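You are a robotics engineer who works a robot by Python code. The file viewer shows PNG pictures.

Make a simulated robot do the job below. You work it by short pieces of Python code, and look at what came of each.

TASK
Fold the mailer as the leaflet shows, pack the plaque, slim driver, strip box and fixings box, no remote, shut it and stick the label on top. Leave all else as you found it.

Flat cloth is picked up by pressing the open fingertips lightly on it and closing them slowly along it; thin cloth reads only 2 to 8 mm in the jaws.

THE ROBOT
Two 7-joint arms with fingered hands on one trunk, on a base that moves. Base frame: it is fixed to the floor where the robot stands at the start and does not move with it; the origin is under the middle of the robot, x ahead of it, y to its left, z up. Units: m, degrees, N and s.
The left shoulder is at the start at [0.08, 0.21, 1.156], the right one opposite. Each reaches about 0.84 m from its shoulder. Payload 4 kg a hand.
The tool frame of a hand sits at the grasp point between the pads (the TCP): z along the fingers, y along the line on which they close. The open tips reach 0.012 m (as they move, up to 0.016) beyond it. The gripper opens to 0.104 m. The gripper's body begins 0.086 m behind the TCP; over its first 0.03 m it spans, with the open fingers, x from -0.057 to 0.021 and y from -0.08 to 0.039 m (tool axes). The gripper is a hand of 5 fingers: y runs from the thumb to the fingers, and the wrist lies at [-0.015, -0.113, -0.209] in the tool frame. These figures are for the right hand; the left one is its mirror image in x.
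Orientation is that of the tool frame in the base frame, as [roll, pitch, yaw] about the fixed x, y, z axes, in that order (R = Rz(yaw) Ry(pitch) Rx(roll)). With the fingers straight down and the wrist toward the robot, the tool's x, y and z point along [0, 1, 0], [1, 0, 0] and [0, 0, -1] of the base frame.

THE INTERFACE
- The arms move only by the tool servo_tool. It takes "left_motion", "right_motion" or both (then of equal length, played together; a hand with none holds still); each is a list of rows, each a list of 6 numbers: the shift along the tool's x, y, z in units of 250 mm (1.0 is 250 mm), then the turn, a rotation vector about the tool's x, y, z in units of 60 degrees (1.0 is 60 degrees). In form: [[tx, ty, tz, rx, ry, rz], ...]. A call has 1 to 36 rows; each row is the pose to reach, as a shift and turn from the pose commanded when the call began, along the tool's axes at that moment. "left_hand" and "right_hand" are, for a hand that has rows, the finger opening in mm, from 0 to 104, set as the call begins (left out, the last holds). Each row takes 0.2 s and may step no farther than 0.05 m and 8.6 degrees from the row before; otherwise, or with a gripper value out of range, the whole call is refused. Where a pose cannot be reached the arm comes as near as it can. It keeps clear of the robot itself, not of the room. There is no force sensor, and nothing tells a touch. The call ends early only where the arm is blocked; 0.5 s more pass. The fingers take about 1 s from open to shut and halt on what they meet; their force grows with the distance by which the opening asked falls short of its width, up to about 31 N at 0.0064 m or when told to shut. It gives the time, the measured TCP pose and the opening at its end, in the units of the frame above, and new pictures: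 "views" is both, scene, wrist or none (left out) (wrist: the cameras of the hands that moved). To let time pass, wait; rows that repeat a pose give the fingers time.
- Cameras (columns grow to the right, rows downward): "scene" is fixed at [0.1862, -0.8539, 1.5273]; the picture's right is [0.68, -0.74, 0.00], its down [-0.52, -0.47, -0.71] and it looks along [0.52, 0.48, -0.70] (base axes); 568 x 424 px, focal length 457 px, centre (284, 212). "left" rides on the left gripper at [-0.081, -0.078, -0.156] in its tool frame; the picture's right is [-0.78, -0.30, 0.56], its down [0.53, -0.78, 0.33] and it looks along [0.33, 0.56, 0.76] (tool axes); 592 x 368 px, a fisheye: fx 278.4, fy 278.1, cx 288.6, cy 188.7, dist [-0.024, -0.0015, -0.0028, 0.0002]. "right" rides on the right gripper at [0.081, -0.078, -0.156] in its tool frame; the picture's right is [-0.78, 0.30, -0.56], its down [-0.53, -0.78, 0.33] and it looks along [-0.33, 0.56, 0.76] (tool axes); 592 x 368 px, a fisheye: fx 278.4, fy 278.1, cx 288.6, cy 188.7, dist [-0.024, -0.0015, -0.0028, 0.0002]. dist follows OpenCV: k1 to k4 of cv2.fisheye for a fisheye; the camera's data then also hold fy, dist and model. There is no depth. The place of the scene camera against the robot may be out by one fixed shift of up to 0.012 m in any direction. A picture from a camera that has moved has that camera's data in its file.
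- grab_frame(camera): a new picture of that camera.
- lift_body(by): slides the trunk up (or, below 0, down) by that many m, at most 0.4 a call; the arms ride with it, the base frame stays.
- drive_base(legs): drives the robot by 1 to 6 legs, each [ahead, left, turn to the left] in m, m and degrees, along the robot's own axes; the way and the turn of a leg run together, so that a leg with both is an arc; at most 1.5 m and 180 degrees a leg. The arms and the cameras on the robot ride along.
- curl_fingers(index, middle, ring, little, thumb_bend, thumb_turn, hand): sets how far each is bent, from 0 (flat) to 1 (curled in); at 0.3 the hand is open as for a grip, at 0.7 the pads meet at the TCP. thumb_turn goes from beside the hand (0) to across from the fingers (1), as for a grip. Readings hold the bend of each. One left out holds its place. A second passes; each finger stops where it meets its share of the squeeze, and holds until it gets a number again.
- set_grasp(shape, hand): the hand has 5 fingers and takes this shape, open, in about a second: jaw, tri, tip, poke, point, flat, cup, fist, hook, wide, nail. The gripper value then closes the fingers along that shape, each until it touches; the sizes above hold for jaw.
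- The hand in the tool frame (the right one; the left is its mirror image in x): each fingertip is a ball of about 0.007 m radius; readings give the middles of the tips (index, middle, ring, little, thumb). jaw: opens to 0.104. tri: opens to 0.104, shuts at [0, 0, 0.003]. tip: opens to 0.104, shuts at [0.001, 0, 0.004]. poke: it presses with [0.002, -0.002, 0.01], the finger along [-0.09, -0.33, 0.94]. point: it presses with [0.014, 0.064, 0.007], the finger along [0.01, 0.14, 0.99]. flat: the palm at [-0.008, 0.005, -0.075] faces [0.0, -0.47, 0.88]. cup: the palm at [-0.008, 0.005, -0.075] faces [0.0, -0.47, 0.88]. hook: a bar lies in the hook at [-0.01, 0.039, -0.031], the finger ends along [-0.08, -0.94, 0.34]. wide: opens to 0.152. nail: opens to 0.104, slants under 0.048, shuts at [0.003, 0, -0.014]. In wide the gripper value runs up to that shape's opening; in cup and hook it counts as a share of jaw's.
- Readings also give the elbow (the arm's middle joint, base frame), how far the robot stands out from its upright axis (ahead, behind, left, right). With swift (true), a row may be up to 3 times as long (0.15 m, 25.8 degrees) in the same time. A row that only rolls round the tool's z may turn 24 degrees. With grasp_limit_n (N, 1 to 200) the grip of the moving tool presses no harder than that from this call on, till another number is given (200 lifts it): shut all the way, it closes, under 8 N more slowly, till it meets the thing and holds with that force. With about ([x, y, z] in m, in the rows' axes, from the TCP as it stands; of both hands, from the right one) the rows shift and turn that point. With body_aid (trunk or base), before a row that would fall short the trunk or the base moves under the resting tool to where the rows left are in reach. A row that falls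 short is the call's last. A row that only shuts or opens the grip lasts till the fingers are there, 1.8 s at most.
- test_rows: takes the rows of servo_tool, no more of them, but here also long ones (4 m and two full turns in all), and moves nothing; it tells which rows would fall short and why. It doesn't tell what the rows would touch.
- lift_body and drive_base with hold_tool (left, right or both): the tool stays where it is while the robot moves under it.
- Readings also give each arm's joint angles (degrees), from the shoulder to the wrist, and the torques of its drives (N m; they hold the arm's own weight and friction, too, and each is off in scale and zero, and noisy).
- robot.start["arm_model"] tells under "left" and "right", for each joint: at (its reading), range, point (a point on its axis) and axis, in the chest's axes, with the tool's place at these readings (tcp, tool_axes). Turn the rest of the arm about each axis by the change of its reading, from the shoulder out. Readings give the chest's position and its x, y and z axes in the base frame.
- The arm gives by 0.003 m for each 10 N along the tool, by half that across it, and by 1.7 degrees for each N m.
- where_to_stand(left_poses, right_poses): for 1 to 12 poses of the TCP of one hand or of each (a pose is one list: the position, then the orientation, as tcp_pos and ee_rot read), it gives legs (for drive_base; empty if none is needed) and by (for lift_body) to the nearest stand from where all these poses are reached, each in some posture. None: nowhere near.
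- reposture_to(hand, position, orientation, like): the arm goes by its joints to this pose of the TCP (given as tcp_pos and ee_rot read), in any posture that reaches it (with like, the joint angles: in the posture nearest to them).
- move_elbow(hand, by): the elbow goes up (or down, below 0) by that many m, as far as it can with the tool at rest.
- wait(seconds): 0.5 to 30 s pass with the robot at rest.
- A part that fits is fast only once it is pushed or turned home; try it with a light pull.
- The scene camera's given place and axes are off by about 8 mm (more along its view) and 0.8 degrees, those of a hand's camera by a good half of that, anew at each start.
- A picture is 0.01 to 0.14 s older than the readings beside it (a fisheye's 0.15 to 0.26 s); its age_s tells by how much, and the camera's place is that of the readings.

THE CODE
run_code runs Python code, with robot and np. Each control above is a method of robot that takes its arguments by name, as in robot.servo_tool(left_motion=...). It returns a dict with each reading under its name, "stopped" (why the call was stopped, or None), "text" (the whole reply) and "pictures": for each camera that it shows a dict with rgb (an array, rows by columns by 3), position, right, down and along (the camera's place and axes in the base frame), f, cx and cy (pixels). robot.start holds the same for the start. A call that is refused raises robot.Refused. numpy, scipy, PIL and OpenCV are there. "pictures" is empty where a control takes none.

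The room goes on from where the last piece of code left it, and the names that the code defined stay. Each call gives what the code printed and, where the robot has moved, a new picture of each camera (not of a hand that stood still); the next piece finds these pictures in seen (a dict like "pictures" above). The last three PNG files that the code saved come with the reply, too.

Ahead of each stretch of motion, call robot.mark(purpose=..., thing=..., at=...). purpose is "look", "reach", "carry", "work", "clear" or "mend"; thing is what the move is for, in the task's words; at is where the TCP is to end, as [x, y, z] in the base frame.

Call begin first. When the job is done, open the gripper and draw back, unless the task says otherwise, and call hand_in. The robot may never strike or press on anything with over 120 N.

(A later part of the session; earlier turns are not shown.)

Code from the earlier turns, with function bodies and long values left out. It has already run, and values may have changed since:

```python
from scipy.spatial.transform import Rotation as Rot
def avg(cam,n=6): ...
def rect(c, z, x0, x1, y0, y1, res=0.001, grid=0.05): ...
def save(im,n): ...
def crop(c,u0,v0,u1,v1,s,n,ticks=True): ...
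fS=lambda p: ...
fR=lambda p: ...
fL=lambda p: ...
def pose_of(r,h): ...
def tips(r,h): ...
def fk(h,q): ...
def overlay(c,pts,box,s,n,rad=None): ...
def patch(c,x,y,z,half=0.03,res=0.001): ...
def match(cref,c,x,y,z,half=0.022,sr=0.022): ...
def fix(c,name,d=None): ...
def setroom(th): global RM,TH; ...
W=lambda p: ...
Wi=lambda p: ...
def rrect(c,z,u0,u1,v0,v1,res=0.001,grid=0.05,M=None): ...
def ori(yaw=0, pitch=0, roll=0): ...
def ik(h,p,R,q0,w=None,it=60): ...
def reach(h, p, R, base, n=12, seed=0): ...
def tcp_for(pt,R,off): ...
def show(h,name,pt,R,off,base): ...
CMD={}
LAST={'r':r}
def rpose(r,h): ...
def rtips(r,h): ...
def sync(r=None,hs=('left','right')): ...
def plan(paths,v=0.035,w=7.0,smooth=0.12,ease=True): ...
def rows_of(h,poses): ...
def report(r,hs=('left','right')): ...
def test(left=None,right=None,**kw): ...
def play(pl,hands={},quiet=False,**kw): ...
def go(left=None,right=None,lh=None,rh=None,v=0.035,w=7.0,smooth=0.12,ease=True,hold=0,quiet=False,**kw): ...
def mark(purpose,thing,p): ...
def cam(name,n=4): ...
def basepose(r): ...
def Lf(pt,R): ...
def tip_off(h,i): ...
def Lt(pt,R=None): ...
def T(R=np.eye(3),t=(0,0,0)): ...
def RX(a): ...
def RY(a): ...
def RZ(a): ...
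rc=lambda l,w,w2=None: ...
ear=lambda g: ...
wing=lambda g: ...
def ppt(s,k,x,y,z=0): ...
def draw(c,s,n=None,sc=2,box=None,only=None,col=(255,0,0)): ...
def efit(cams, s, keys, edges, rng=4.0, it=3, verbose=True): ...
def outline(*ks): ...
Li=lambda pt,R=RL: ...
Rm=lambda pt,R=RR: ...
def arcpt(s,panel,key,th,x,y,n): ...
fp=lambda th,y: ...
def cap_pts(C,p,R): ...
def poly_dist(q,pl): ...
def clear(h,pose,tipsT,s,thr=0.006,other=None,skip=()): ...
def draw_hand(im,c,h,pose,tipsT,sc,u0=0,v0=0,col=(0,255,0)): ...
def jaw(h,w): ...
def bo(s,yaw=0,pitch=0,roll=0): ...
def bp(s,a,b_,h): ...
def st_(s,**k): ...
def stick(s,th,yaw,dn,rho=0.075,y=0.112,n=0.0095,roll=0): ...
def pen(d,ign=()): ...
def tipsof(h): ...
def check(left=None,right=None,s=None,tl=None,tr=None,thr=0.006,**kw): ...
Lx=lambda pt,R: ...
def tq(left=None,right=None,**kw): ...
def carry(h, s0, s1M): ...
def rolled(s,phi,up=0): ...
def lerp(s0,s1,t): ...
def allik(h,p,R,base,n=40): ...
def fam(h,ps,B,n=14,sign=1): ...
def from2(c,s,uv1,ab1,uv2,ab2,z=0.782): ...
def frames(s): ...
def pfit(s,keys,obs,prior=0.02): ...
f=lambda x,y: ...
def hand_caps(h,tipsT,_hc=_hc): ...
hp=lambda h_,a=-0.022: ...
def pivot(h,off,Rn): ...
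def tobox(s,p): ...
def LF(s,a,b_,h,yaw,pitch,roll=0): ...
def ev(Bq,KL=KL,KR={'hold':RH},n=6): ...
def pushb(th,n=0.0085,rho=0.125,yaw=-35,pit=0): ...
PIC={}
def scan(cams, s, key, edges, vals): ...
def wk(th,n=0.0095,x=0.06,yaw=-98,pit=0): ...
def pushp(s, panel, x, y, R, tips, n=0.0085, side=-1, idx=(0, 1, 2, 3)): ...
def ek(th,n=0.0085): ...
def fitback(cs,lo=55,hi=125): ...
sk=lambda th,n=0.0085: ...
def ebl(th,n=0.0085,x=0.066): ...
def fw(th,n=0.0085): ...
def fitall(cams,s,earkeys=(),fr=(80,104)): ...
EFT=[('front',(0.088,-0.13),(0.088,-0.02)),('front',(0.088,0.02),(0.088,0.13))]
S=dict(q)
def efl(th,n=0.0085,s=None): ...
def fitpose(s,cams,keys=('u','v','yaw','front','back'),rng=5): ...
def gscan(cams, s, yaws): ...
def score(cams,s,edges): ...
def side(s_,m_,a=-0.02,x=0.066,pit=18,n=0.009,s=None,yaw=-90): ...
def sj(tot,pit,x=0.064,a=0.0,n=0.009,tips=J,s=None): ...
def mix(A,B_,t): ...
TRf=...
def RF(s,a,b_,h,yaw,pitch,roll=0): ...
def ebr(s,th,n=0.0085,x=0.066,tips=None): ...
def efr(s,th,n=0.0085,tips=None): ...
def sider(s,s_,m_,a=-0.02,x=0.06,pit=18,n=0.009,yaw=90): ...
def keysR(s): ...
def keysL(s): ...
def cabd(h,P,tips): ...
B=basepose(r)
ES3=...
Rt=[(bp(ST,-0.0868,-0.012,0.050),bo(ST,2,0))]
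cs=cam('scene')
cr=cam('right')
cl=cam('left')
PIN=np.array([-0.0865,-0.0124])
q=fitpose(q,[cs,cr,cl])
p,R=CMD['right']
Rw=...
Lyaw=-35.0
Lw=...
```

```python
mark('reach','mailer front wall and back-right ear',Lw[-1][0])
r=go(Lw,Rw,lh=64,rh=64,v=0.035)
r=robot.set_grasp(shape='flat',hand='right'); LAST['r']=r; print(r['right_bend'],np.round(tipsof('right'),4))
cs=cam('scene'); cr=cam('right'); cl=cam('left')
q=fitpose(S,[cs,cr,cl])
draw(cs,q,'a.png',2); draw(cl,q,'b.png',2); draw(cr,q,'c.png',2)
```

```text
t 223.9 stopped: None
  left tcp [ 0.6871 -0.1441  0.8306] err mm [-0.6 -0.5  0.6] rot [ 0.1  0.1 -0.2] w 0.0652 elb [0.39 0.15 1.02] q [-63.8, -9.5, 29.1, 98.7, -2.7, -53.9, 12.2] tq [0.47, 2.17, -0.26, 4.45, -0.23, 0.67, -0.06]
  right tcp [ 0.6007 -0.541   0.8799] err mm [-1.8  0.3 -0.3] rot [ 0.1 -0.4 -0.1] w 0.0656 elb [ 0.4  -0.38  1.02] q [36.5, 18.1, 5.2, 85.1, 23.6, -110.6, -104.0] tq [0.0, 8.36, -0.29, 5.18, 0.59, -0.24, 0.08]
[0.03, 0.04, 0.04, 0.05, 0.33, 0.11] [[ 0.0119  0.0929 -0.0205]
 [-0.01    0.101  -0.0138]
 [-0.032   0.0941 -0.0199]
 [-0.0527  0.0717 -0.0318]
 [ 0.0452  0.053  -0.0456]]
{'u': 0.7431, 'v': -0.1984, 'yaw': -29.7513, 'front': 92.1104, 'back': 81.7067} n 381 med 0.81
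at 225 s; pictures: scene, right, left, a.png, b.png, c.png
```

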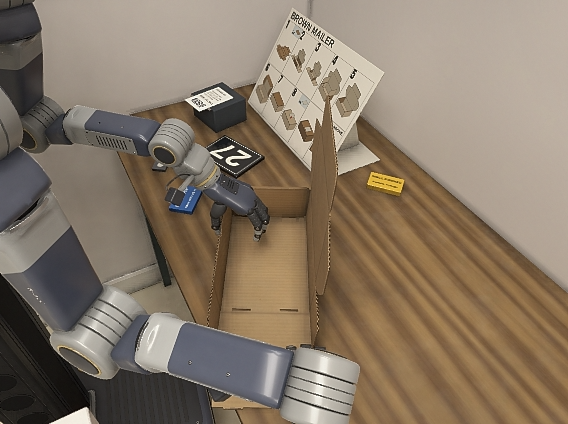

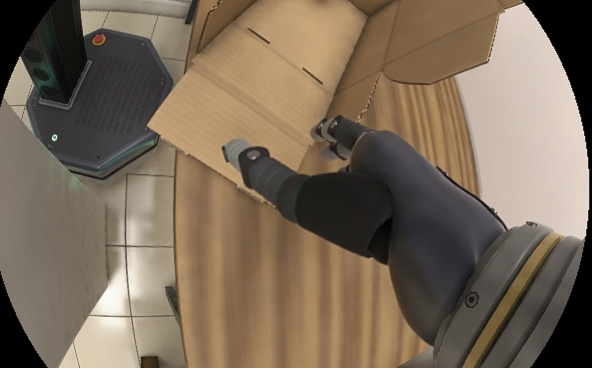

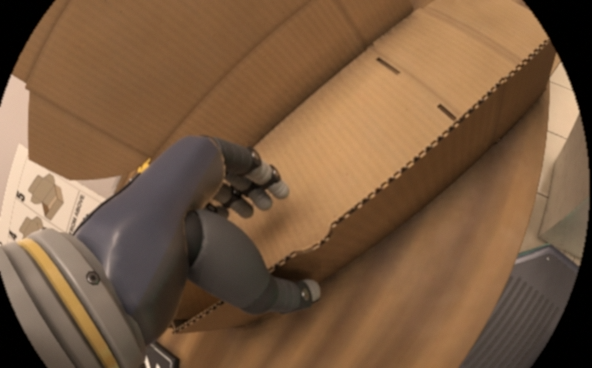

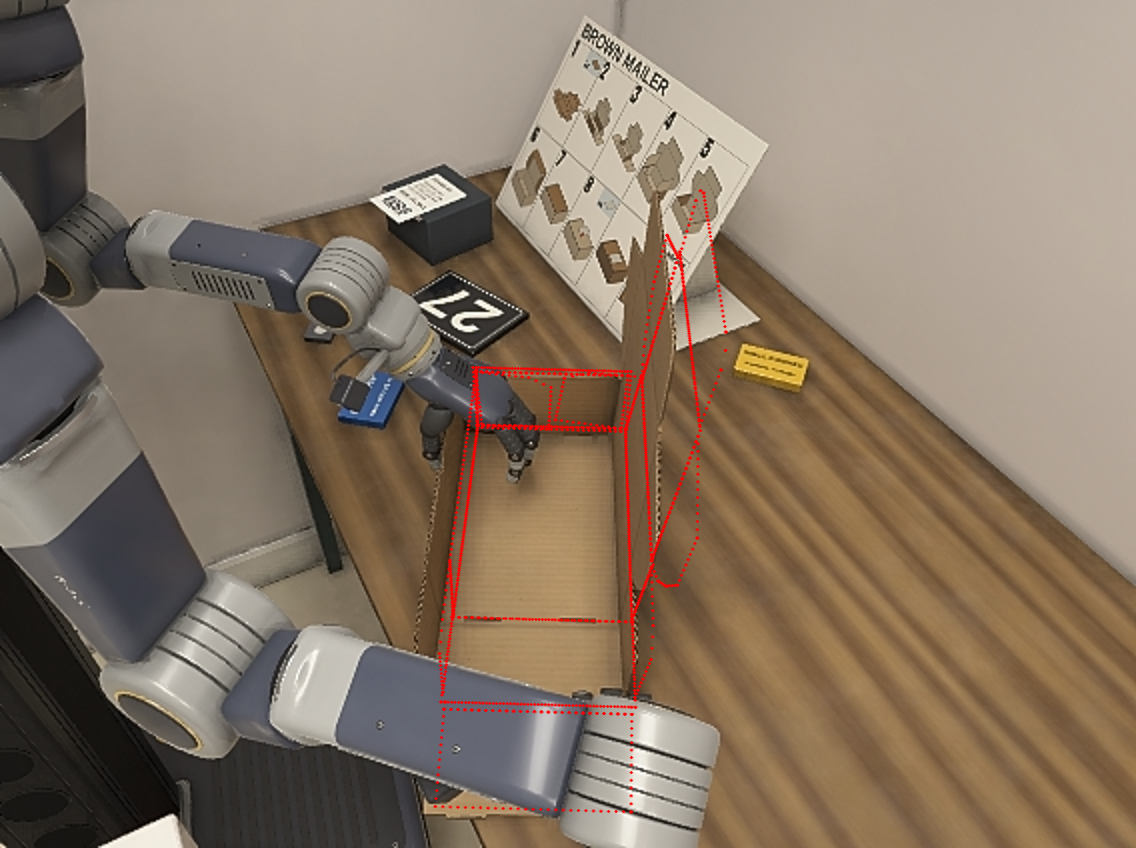

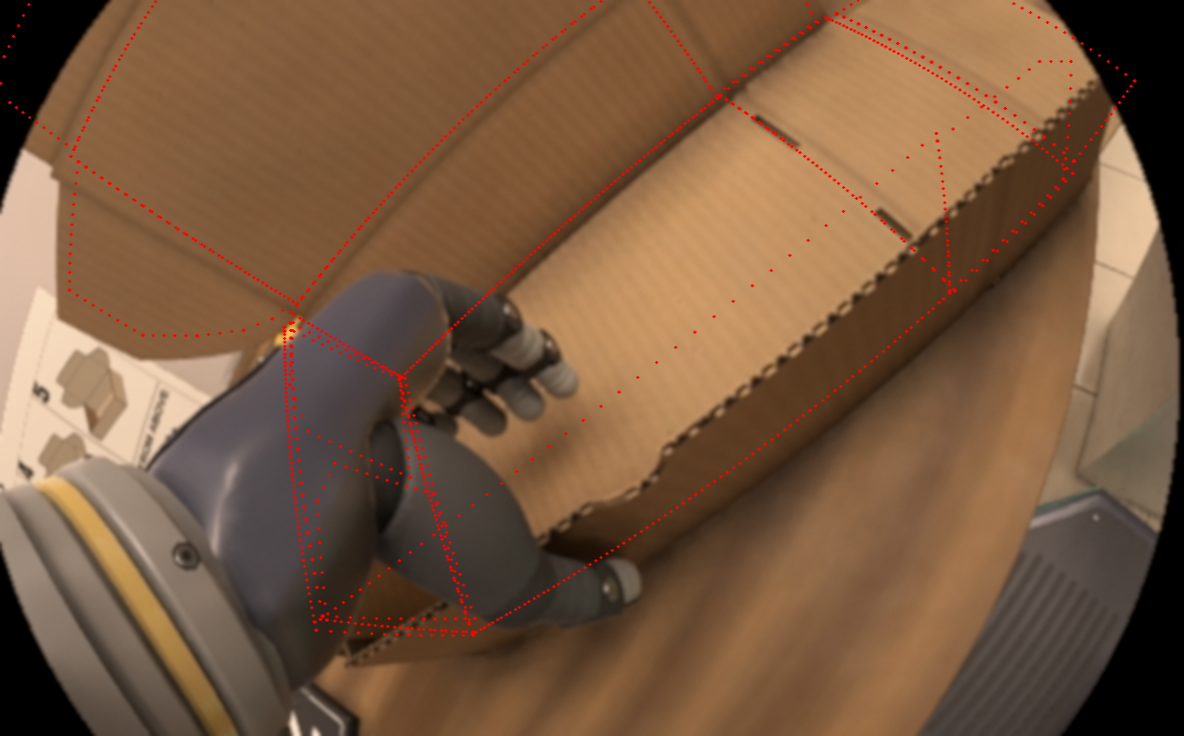

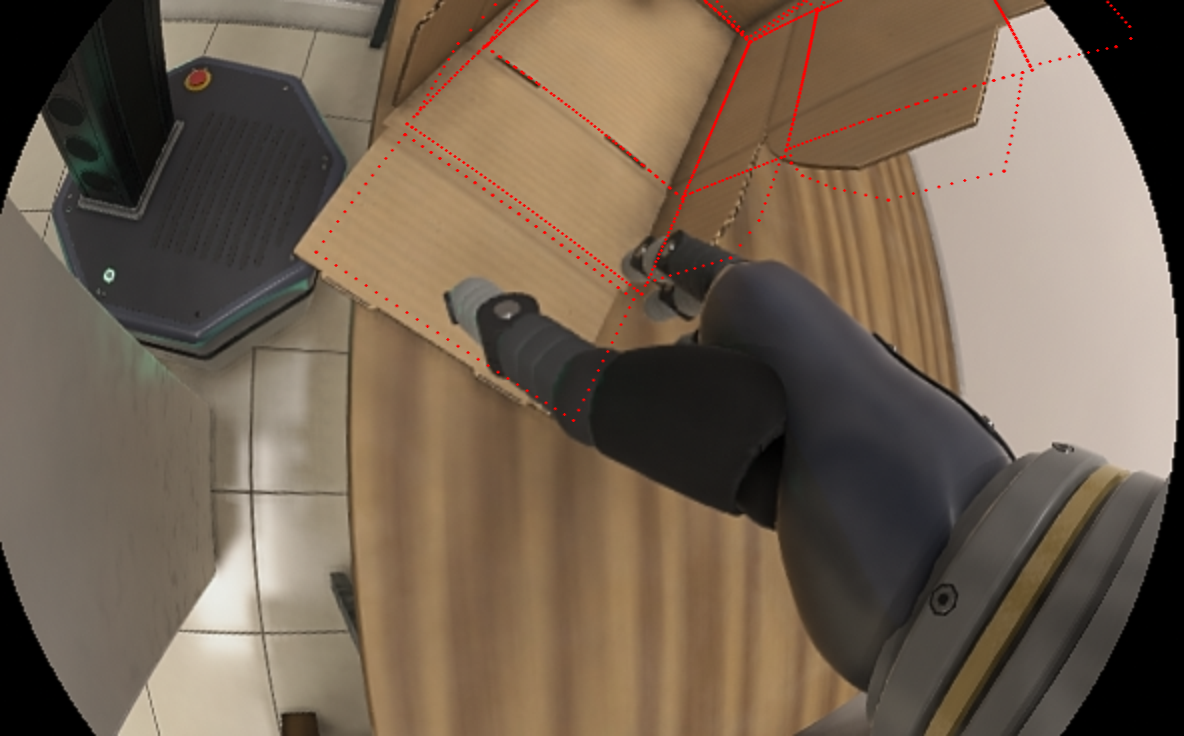

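```python
obs=[(cr,'ir',(0.087,-0.081),(147,126)),(cr,'wr',(0.08,0.136),(488,62)),(cr,'wr',(0.08,0.075),(429,83.5)),(cl,'wl',(0.08,-0.136),(29,158)),(cl,'wl',(0.08,-0.075),(69,179)),(cl,'front',(0.088,-0.13),(173,332)),(cl,'floor',(0.046,-0.127),(388,66)),(cl,'floor',(-0.046,-0.127),(447,112)),(cs,'floor',(0.046,-0.127),(289,310)),(cs,'floor',(-0.046,-0.127),(241,309.5))]
q=pfit(S,['u','v','yaw','front','back'],obs)
q=fitpose(q,[cs,cr,cl],rng=3)
draw(cs,q,'a.png',2); draw(cl,q,'b.png',2); draw(cr,q,'c.png',2)
for h in ('left','right'):
    p,R=rpose(LAST['r'],h); print(h,tobox(q,p).round(4),[tobox(q,p+R@t).round(4) for t in tipsof(h)],clear(h,(p,R),tipsof(h),q,0.01))
```

```text
{'u': 0.733, 'v': -0.2012, 'yaw': -29.6158, 'front': 82.4806, 'back': 88.0894} res [1.8 1.6 1.2 2.4 1.7 1.8 2.  4.  1.5 2. ]
{'u': 0.7297, 'v': -0.198, 'yaw': -29.4056, 'front': 85.5454, 'back': 86.3235} n 554 med 0.69
left [-0.0635  0.026   0.0486] [array([-0.0259,  0.0161,  0.0448]), array([-0.0235,  0.0338,  0.0445]), array([-0.0205,  0.0493,  0.0483]), array([-0.0169,  0.0646,  0.0601]), array([-0.1038,  0.0297,  0.0465])] {'thumb-front': 1, 'tt-front': 3}
right [ 0.0562 -0.3621  0.0981] [array([ 0.046 , -0.2668,  0.0993]), array([ 0.068 , -0.2606,  0.0912]), array([ 0.0899, -0.2665,  0.0987]), array([ 0.1102, -0.2864,  0.115 ]), array([ 0.0119, -0.3002,  0.1318])] {}
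at 225 s; pictures: a.png, b.png, c.png
```

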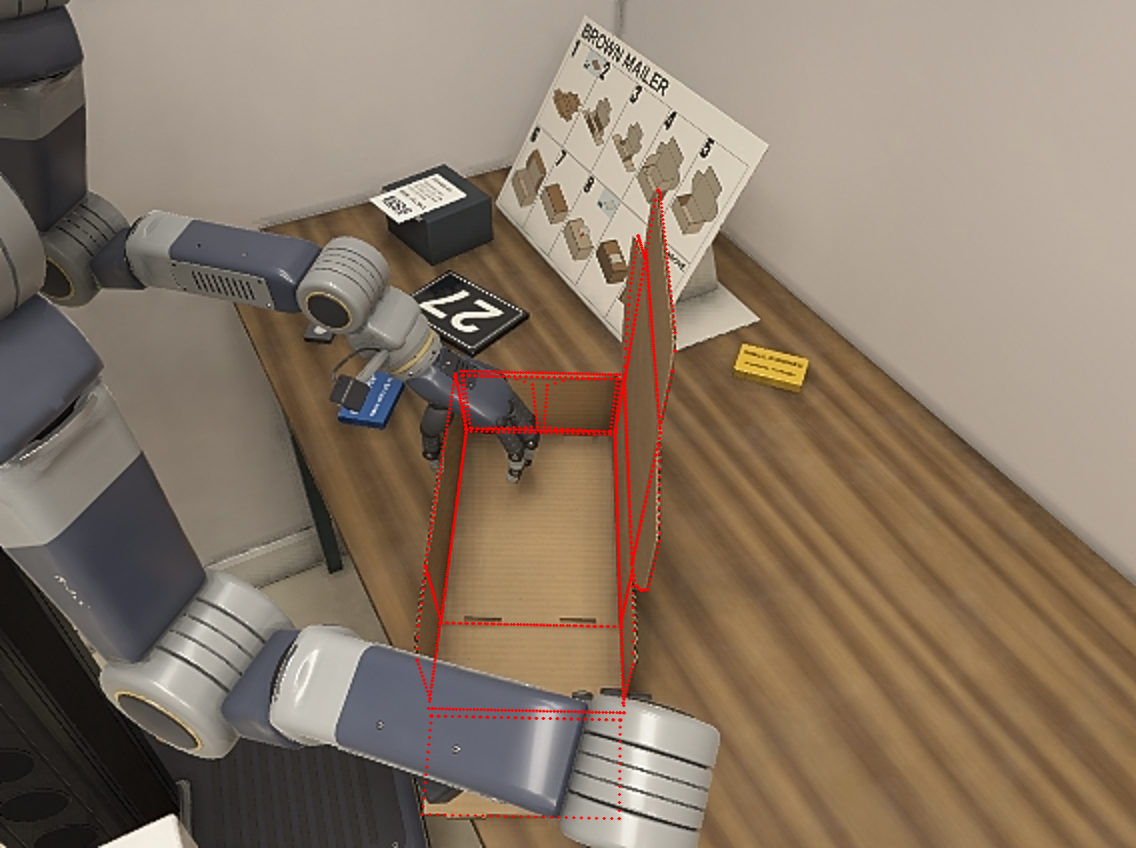

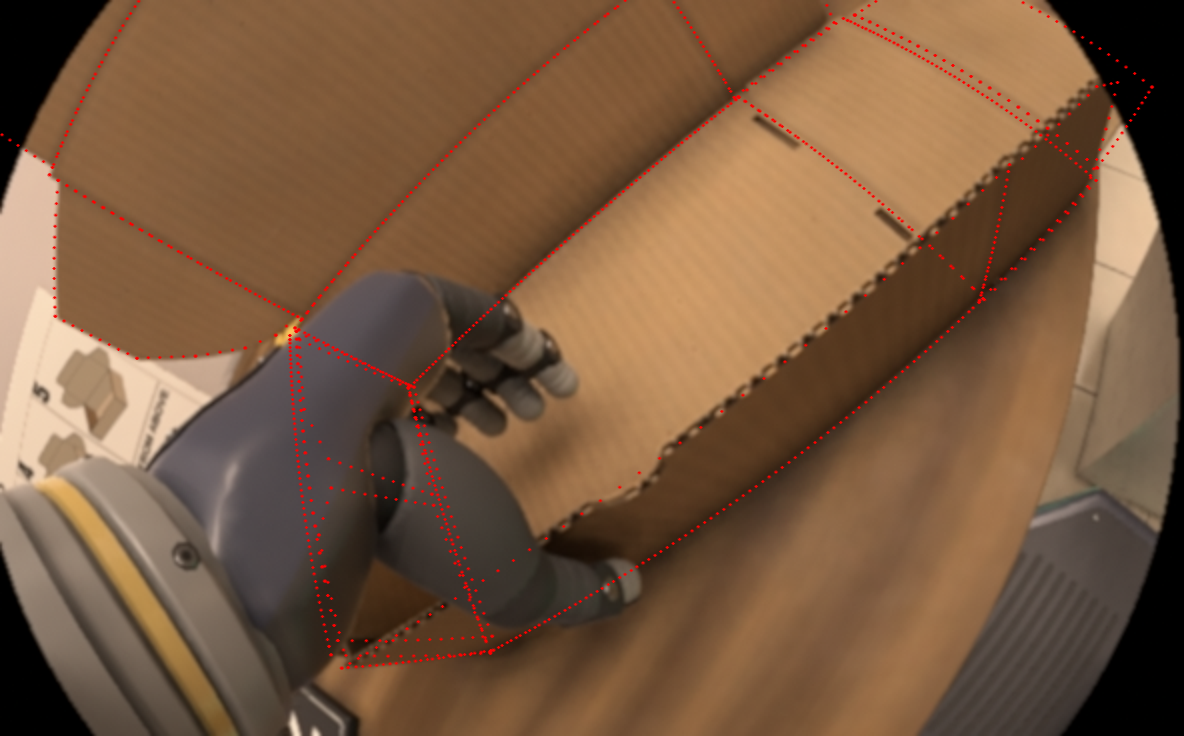

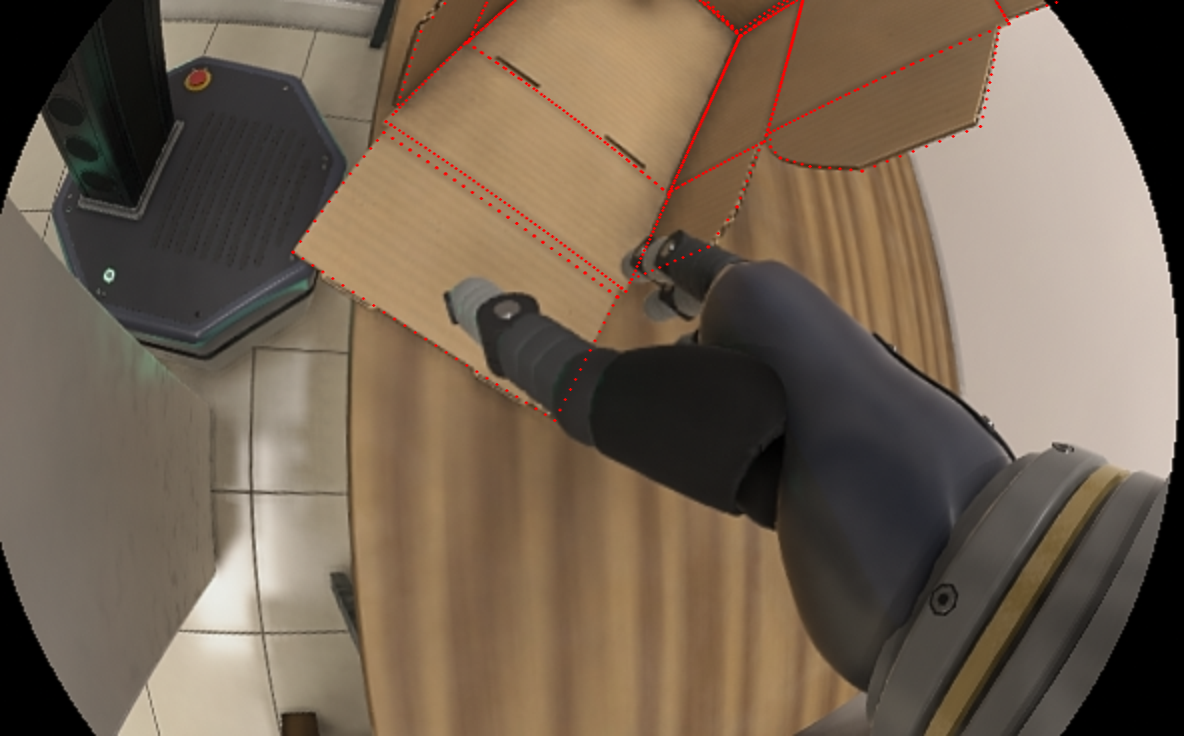

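```python
S.update({k:q[k] for k in ('u','v','yaw','front','back')})
Pp=(bp(S,-0.0895,0.018,0.048),bo(S,-9,0))
mark('reach','mailer front wall',Pp[0])
r=go([Pp],v=0.015,quiet=True)
r=go([Pp],lh=0,quiet=True); print(r['time'],r['left_grip_width'],np.round(tipsof('left'),4))
ST=st_(S,u=0.758,v=-0.19,yaw=-25)
Lt=[(bp(ST,-0.0885,0.018,0.049),bo(ST,-10,0))]
mark('carry','mailer',Lt[-1][0])
r=go(Lt,v=0.01)
cs=cam('scene'); cr=cam('right'); cl=cam('left')
def gscan2(cams,s,yaws,h,pin):
    p0=rpose(LAST['r'],h)[0]; out=[]
    for y in yaws:
        s2=st_(s,yaw=y,u=0,v=0); d=p0-bp(s2,pin[0],pin[1],0); s2.update(u=d[0],v=d[1]); out.append((score(cams,s2,ES3+outline('tuck')+outline('wr')[2:]+outline('br')+EFT),y,s2))
    return max(out,key=lambda t:t[0])[2]
q=gscan2([cs,cr,cl],S,np.arange(-34,-16,0.5),'left',(-0.0895,0.018)); q=fitpose(q,[cs,cr,cl],rng=4)
draw(cs,q,'a.png',2); draw(cl,q,'b.png',2); draw(cr,q,'c.png',2)
```

```text
228.4 0.0 [[-0.0038  0.0045  0.0056]
 [ 0.0109  0.0038  0.0029]
 [ 0.027   0.0005  0.0002]
 [ 0.0434  0.0022 -0.012 ]
 [ 0.0004 -0.0078  0.0031]]
t 229.7 stopped: None
  left tcp [ 0.6838 -0.1361  0.832 ] err mm [-1.6  0.1  1. ] rot [-0.2 -0.1 -0.1] w 0.0 elb [0.39 0.16 1.02] q [-66.4, -11.5, 31.1, 99.8, -2.1, -53.4, 13.4] tq [0.89, 2.14, 0.15, 4.61, -0.35, 0.56, -0.02]
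  right tcp [ 0.6008 -0.5411  0.8801] err mm [-1.7  0.3 -0.1] rot [ 0.  -0.4 -0.1] w 0.0956 elb [ 0.4  -0.38  1.02] q [36.5, 18.1, 5.2, 85.0, 23.6, -110.5, -104.0] tq [0.31, 7.68, -0.16, 4.91, 0.62, -0.18, 0.02]
{'u': 0.7557, 'v': -0.1947, 'yaw': -28.3373, 'front': 86.4496, 'back': 85.7435} n 546 med 0.58
at 230 s; pictures: scene, left, a.png, b.png, c.png
```

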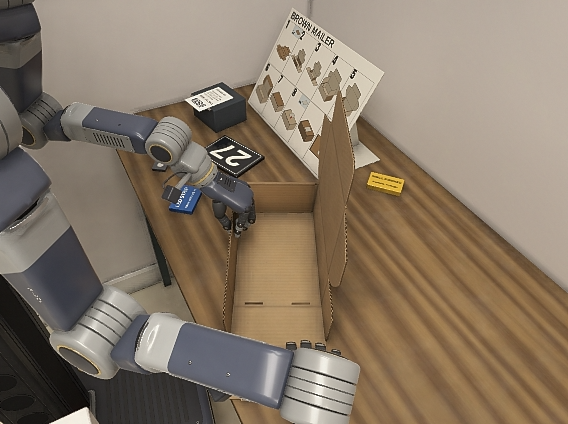

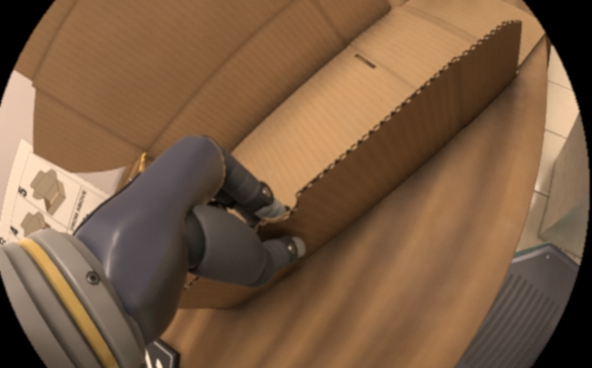

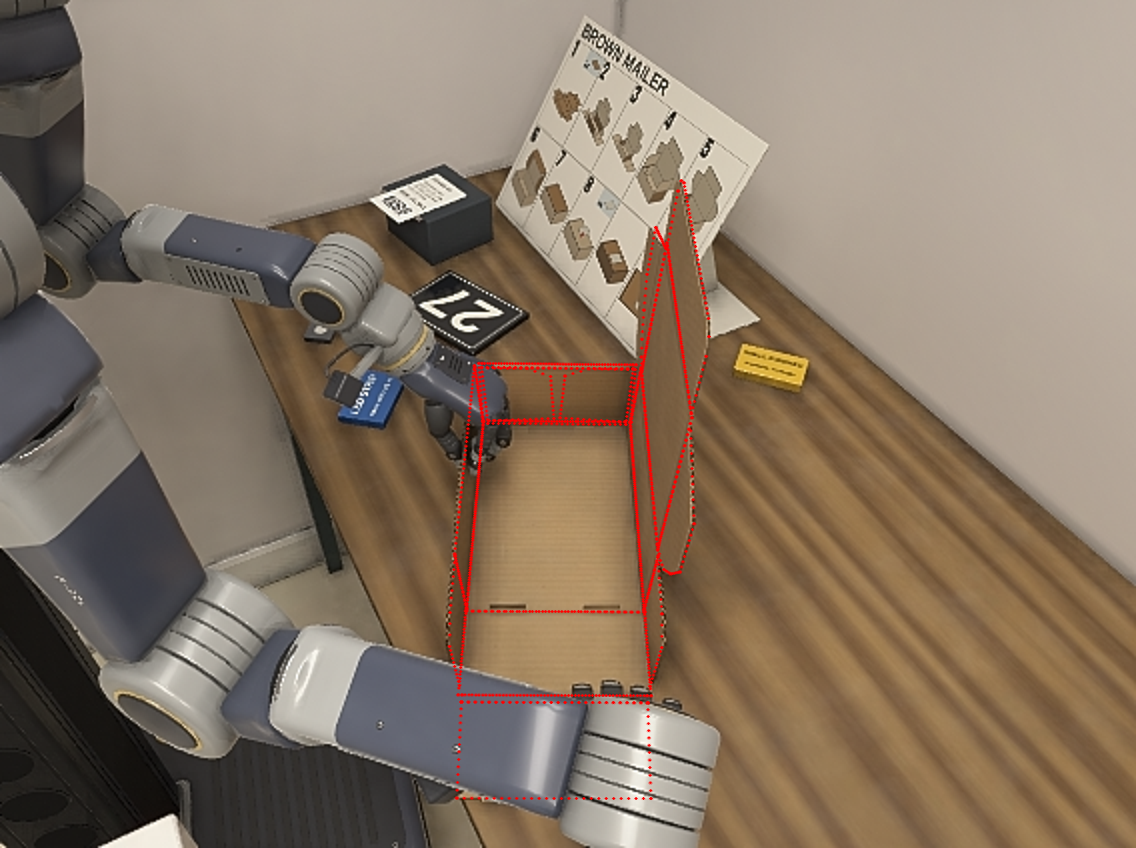

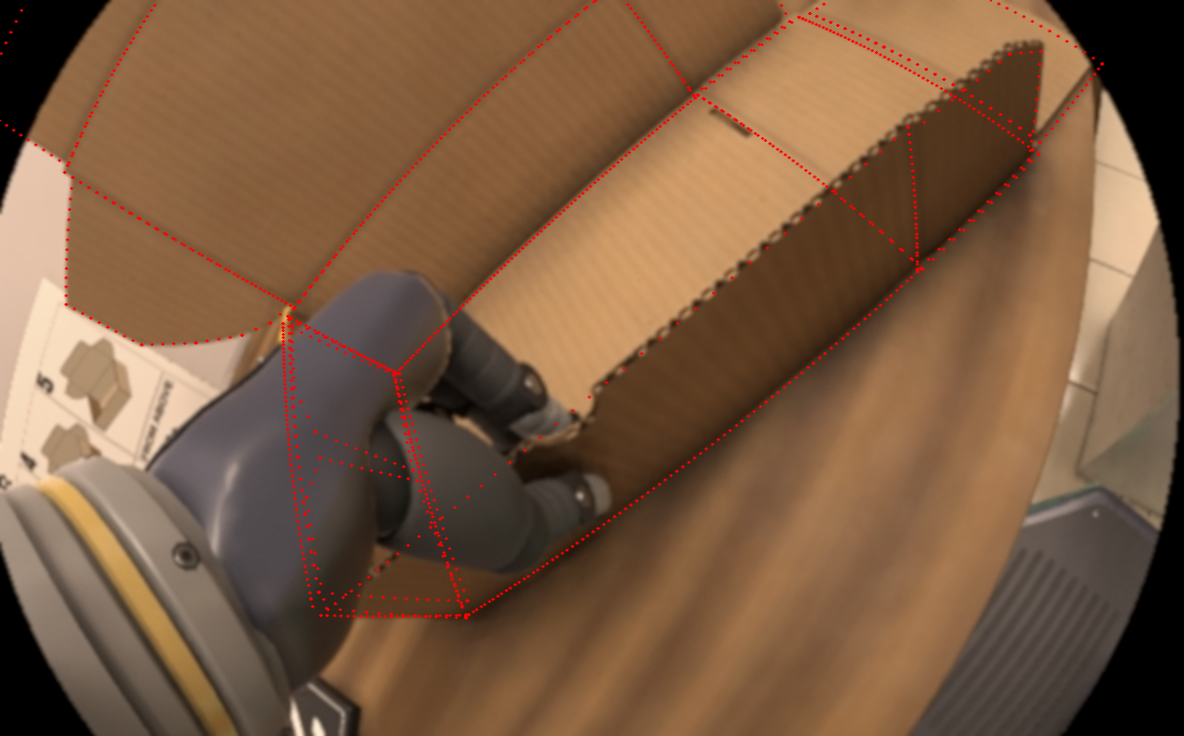

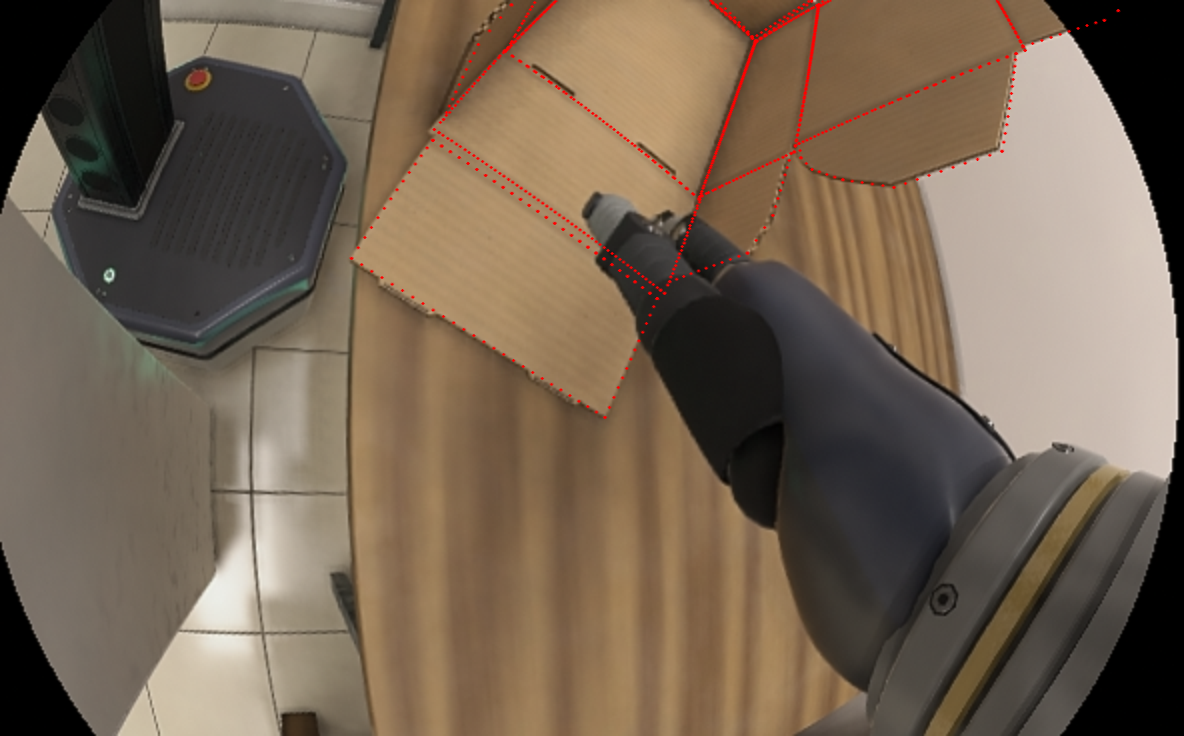

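```python
S.update({k:q[k] for k in ('u','v','yaw','front','back')})
TRf=np.array(tipsof('right')); print(TRf.round(4))
pin=tobox(S,rpose(LAST['r'],'left')[0]); print(pin)
ST=st_(S,yaw=-25.3); d=bp(S,*pin[:2],0)-bp(ST,*pin[:2],0); ST.update(u=S['u']+d[0],v=S['v']+d[1])
p,R=CMD['left']; Rl=RZ(3.2)@R
Lp=[(p,Rl),(p+np.array([0,0,-0.006]),Rl),(p+np.array([0,0,-0.013])+RZ(ST['yaw'])@np.array([-0.002,0,0]),Rl@Rot.from_euler('x',-1.0,degrees=True).as_matrix())]
Ra=[RF(ST,0.115,-0.245,0.075,98,-12),RF(ST,0.135,-0.21,0.04,104,-12),ebr(ST,0,0.02)]
check(Lp,Ra,ST)
print(tq(None,Ra+[ebr(ST,th) for th in (0,22,44,66,88,110,131)])[1])
for th in (0,30,60,90,110,131): print(th,clear('right',ebr(ST,th),TRf,st_(ST,br=th),0.012,other=('left',Lp[-1],tipsof('left'))))
```

```text
[[ 0.0121  0.0963 -0.0252]
 [-0.0117  0.1058 -0.0192]
 [-0.0326  0.0985 -0.0241]
 [-0.0554  0.0748 -0.0354]
 [ 0.0414  0.0561 -0.0465]]
[-0.0911  0.0174  0.05  ]
left 8 {'t0-front': (-7, 7), 't1-front': (-7, 7), 't2-front': (-7, 7), 't3-front': (-2, 7), 'tt-front': (-2, 0)}
right 8 {}
8 rows: every row is in reach
left fingertips at the last pose, as now bent (base frame): [[0.598, -0.358, 0.816], [0.61, -0.346, 0.818], [0.621, -0.334, 0.819], [0.635, -0.326, 0.832], [0.595, -0.346, 0.817]]
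right fingertips at the last pose, as now bent (base frame): [[0.593, -0.644, 0.803], [0.617, -0.649, 0.795], [0.633, -0.666, 0.801], [0.641, -0.694, 0.818], [0.551, -0.659, 0.832]]
every row is in reach
0 {'f0-br': 5, 't0-br': -1, 't1-table': 8}
30 {'t0-br': -1, 't1-br': 12, 't1-sr': 10, 't1-table': 12}
60 {'t0-br': -1, 't1-br': 0}
90 {'t0-br': 10, 't1-br': -1, 't2-br': 4}
110 {'t1-br': -1, 't2-br': 1}
131 {'t1-br': 1, 't2-br': -1, 't3-br': 9}
at 230 s; pictures: scene
```

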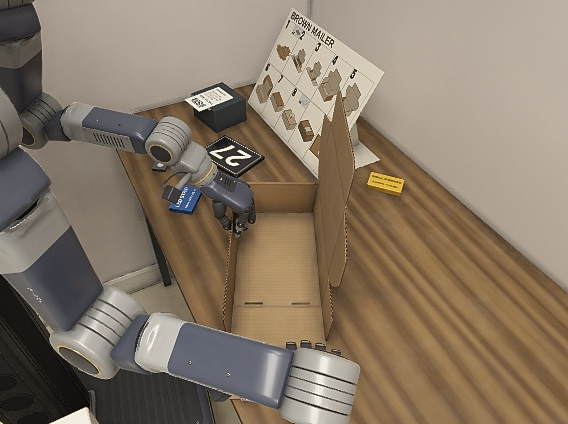

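```python
Lp[2]=(Lp[2][0],bo(ST,-6.5,1))
mark('reach','mailer back-right ear',Ra[-1][0])
r=go(Lp,Ra,v=0.03)
cs=cam('scene'); cr=cam('right'); cl=cam('left')
q=fitpose(ST,[cs,cr,cl],rng=4)
draw(cs,q,'a.png',2); draw(cl,q,'b.png',2); draw(cr,q,'c.png',2)
```

```text
t 232.0 stopped: None
  left tcp [ 0.6849 -0.1364  0.8294] err mm [ 1.3 -1.  11.4] rot [-0.6 -0.7  0.1] w 0.0 elb [0.39 0.16 1.02] q [-65.9, -12.4, 28.5, 99.4, -6.7, -51.4, 20.6] tq [-0.47, -1.81, -1.26, -0.91, 0.58, -0.75, -0.11]
  right tcp [ 0.7629 -0.5142  0.7977] err mm [-2.4  0.  -0.1] rot [-0.1 -0.1 -0.2] w 0.0956 elb [ 0.51 -0.43  1.08] q [22.7, 44.1, -3.9, 31.3, 26.4, -84.3, -113.3] tq [0.78, 12.26, 0.38, 5.47, 0.65, -0.4, -0.01]
{'u': 0.7545, 'v': -0.1912, 'yaw': -25.365, 'front': 87.0649, 'back': 85.6351} n 553 med 0.63
at 232 s; pictures: scene, right, left, a.png, b.png, c.png
```

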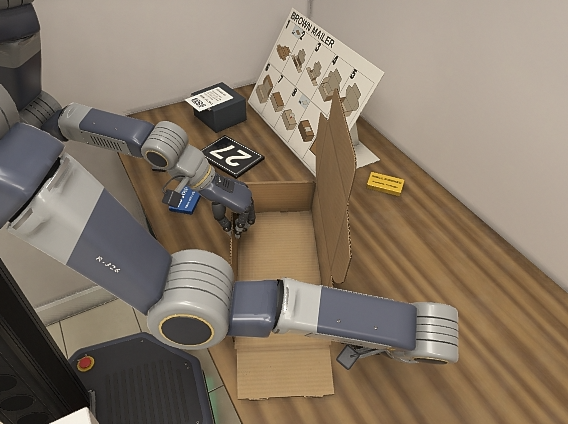

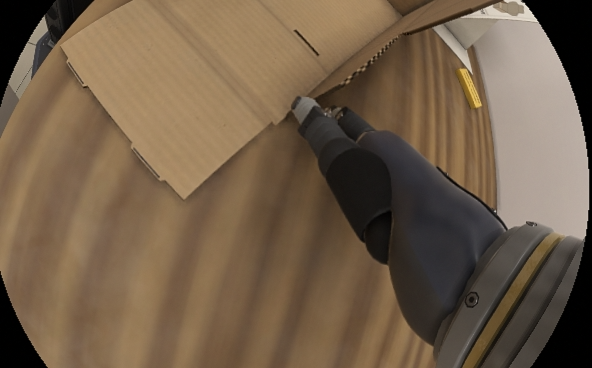

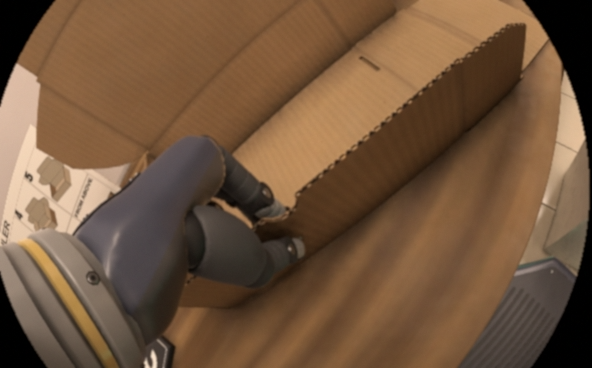

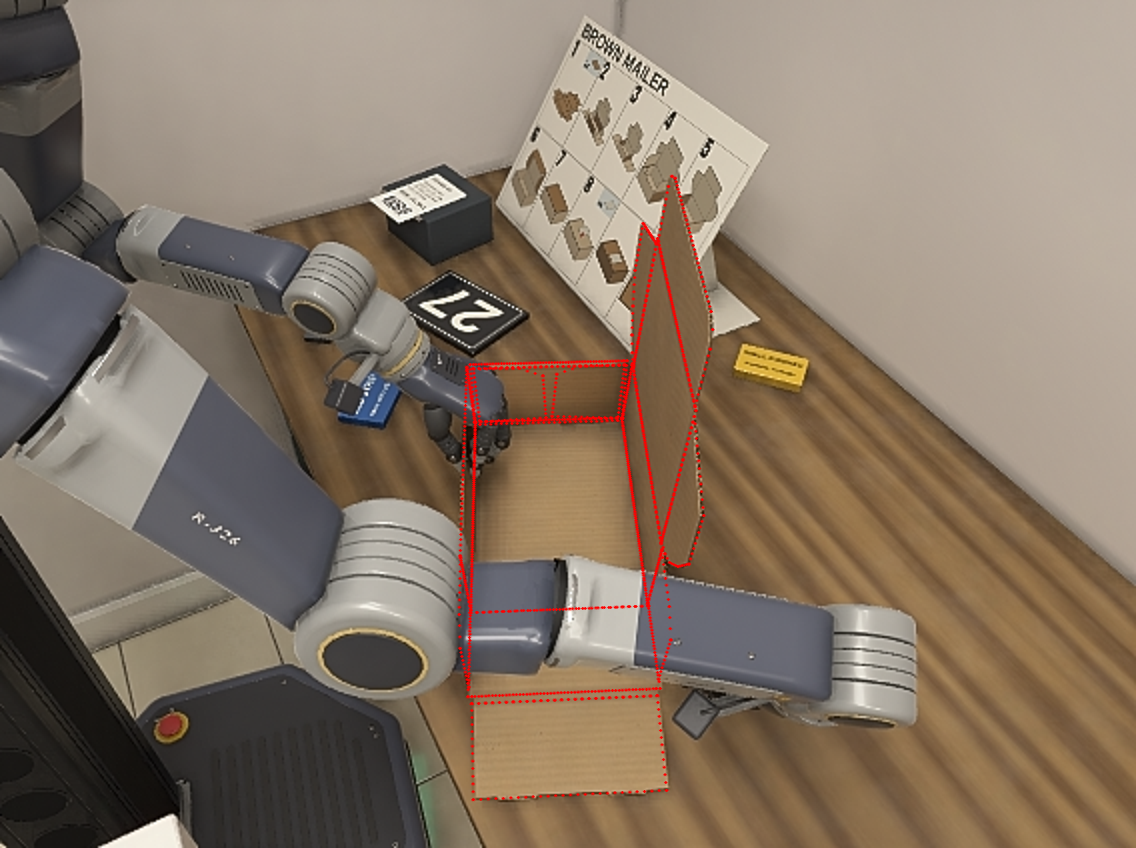

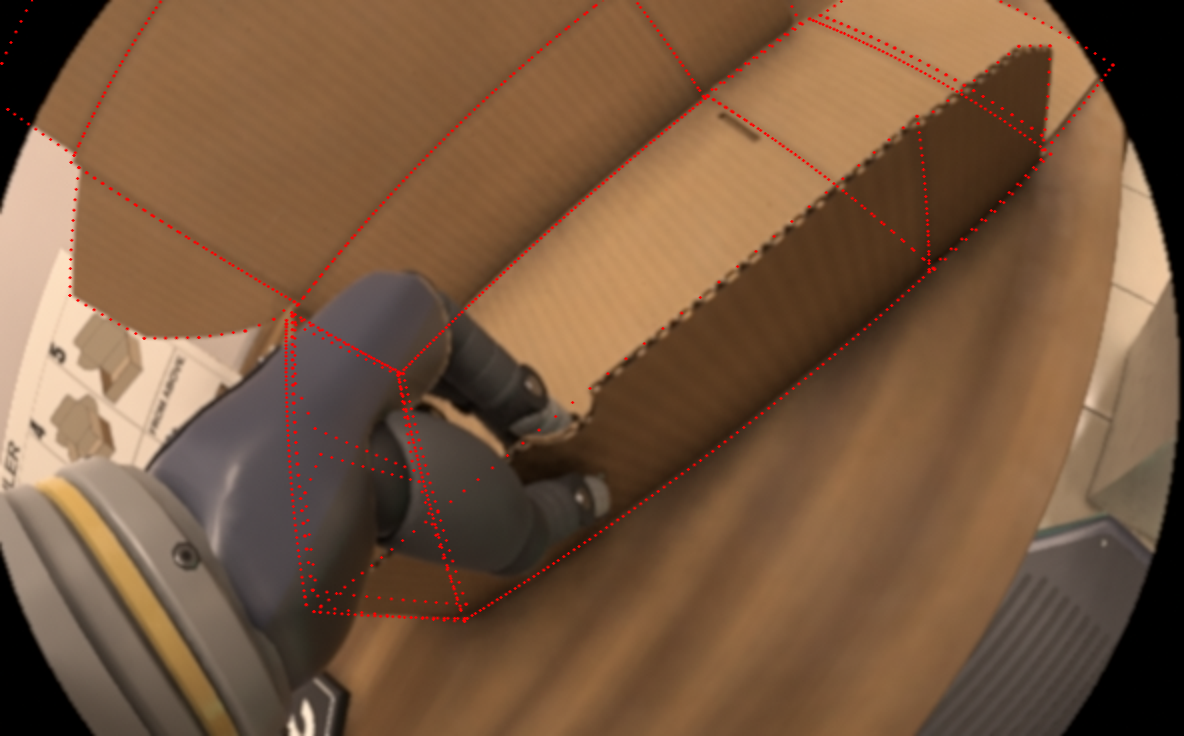

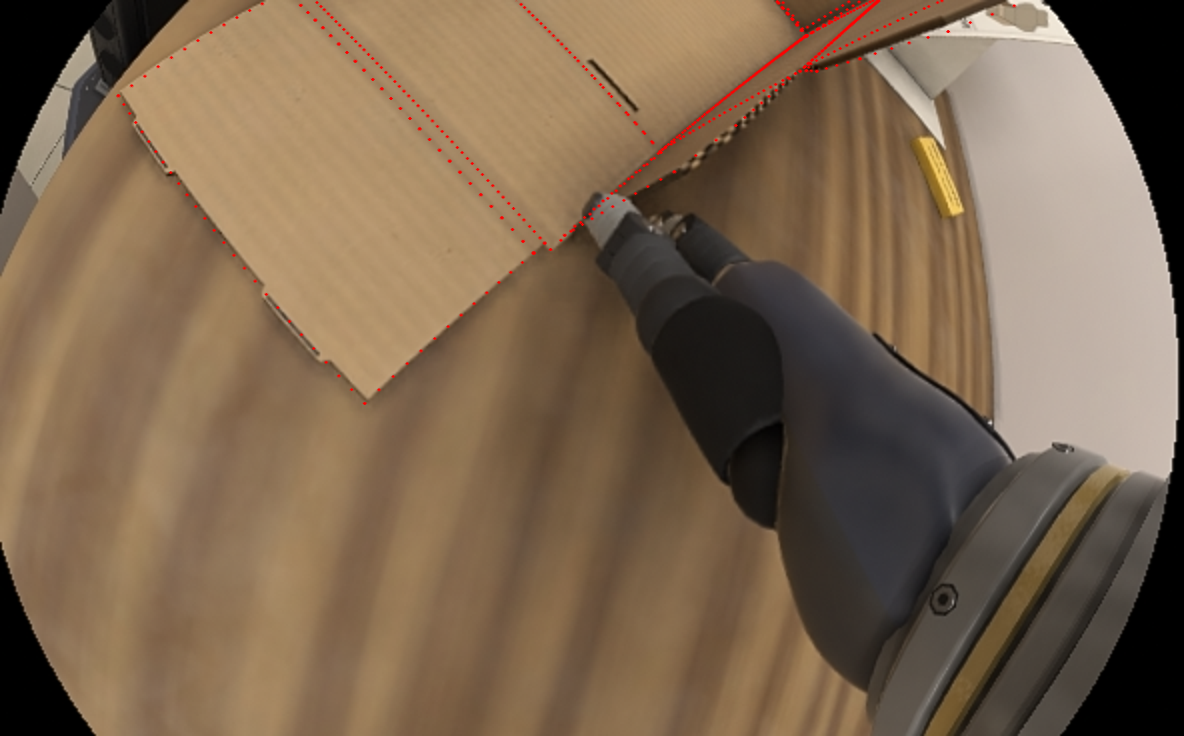

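```python
PIC['r1']=cr
S.update({k:q[k] for k in ('u','v','yaw','front','back')})
Rp=[ebr(S,th) for th in (0,22,44,66,88,110,131.5)]
mark('work','mailer back-right ear',Rp[-1][0])
r=go(None,Rp,v=0.018)
cs=cam('scene'); cr=cam('right'); cl=cam('left')
ES3=[('front',(0,-0.05),(0,0.13)),('back',(0,-0.13),(0,0.1)),('ir',(0,0.084),(0.087,0.081)),('ir',(0,-0.084),(0.087,-0.081)),('sl',(0.0895,-0.08),(0.0895,0.08))]
def fitpose(s,cams,keys=('u','v','yaw','front','back'),rng=4):
    return efit(cams,s,list(keys),ES3+outline('tuck')+outline('wr')[2:]+outline('wl')[2:]+EFT,rng=rng,it=4)
q=fitpose(S,[cs,cr,cl]); q['br']=scan([cs,cr,cl],q,'br',outline('br'),np.arange(100,145,1.))
draw(cs,q,'a.png',2); draw(cl,q,'b.png',2); draw(cr,q,'c.png',2)
```

```text
t 235.9 stopped: None
  left tcp [ 0.6849 -0.1364  0.8293] err mm [ 1.3 -1.  11.3] rot [-0.5 -0.5  0.2] w 0.0 elb [0.39 0.16 1.02] q [-65.9, -12.2, 28.6, 99.2, -6.7, -51.4, 20.4] tq [-0.52, -1.34, -1.35, -0.83, 0.59, -0.71, -0.04]
  right tcp [ 0.6538 -0.3452  0.8435] err mm [-1.  -1.2  0.3] rot [-0.1 -0.  -0.1] w 0.0001 elb [ 0.35 -0.33  1.01] q [10.6, 3.7, -9.5, 95.1, 16.1, -87.7, -54.9] tq [0.2, 6.04, -0.28, 5.87, 0.68, 0.55, -0.01]
{'u': 0.7548, 'v': -0.1923, 'yaw': -24.9039, 'front': 86.375, 'back': 85.6422} n 563 med 0.53
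br [(131.0, 26.2), (133.0, 25.82), (132.0, 25.2), (130.0, 24.49)] median 13.47
at 236 s; pictures: scene, right, a.png, b.png, c.png
```

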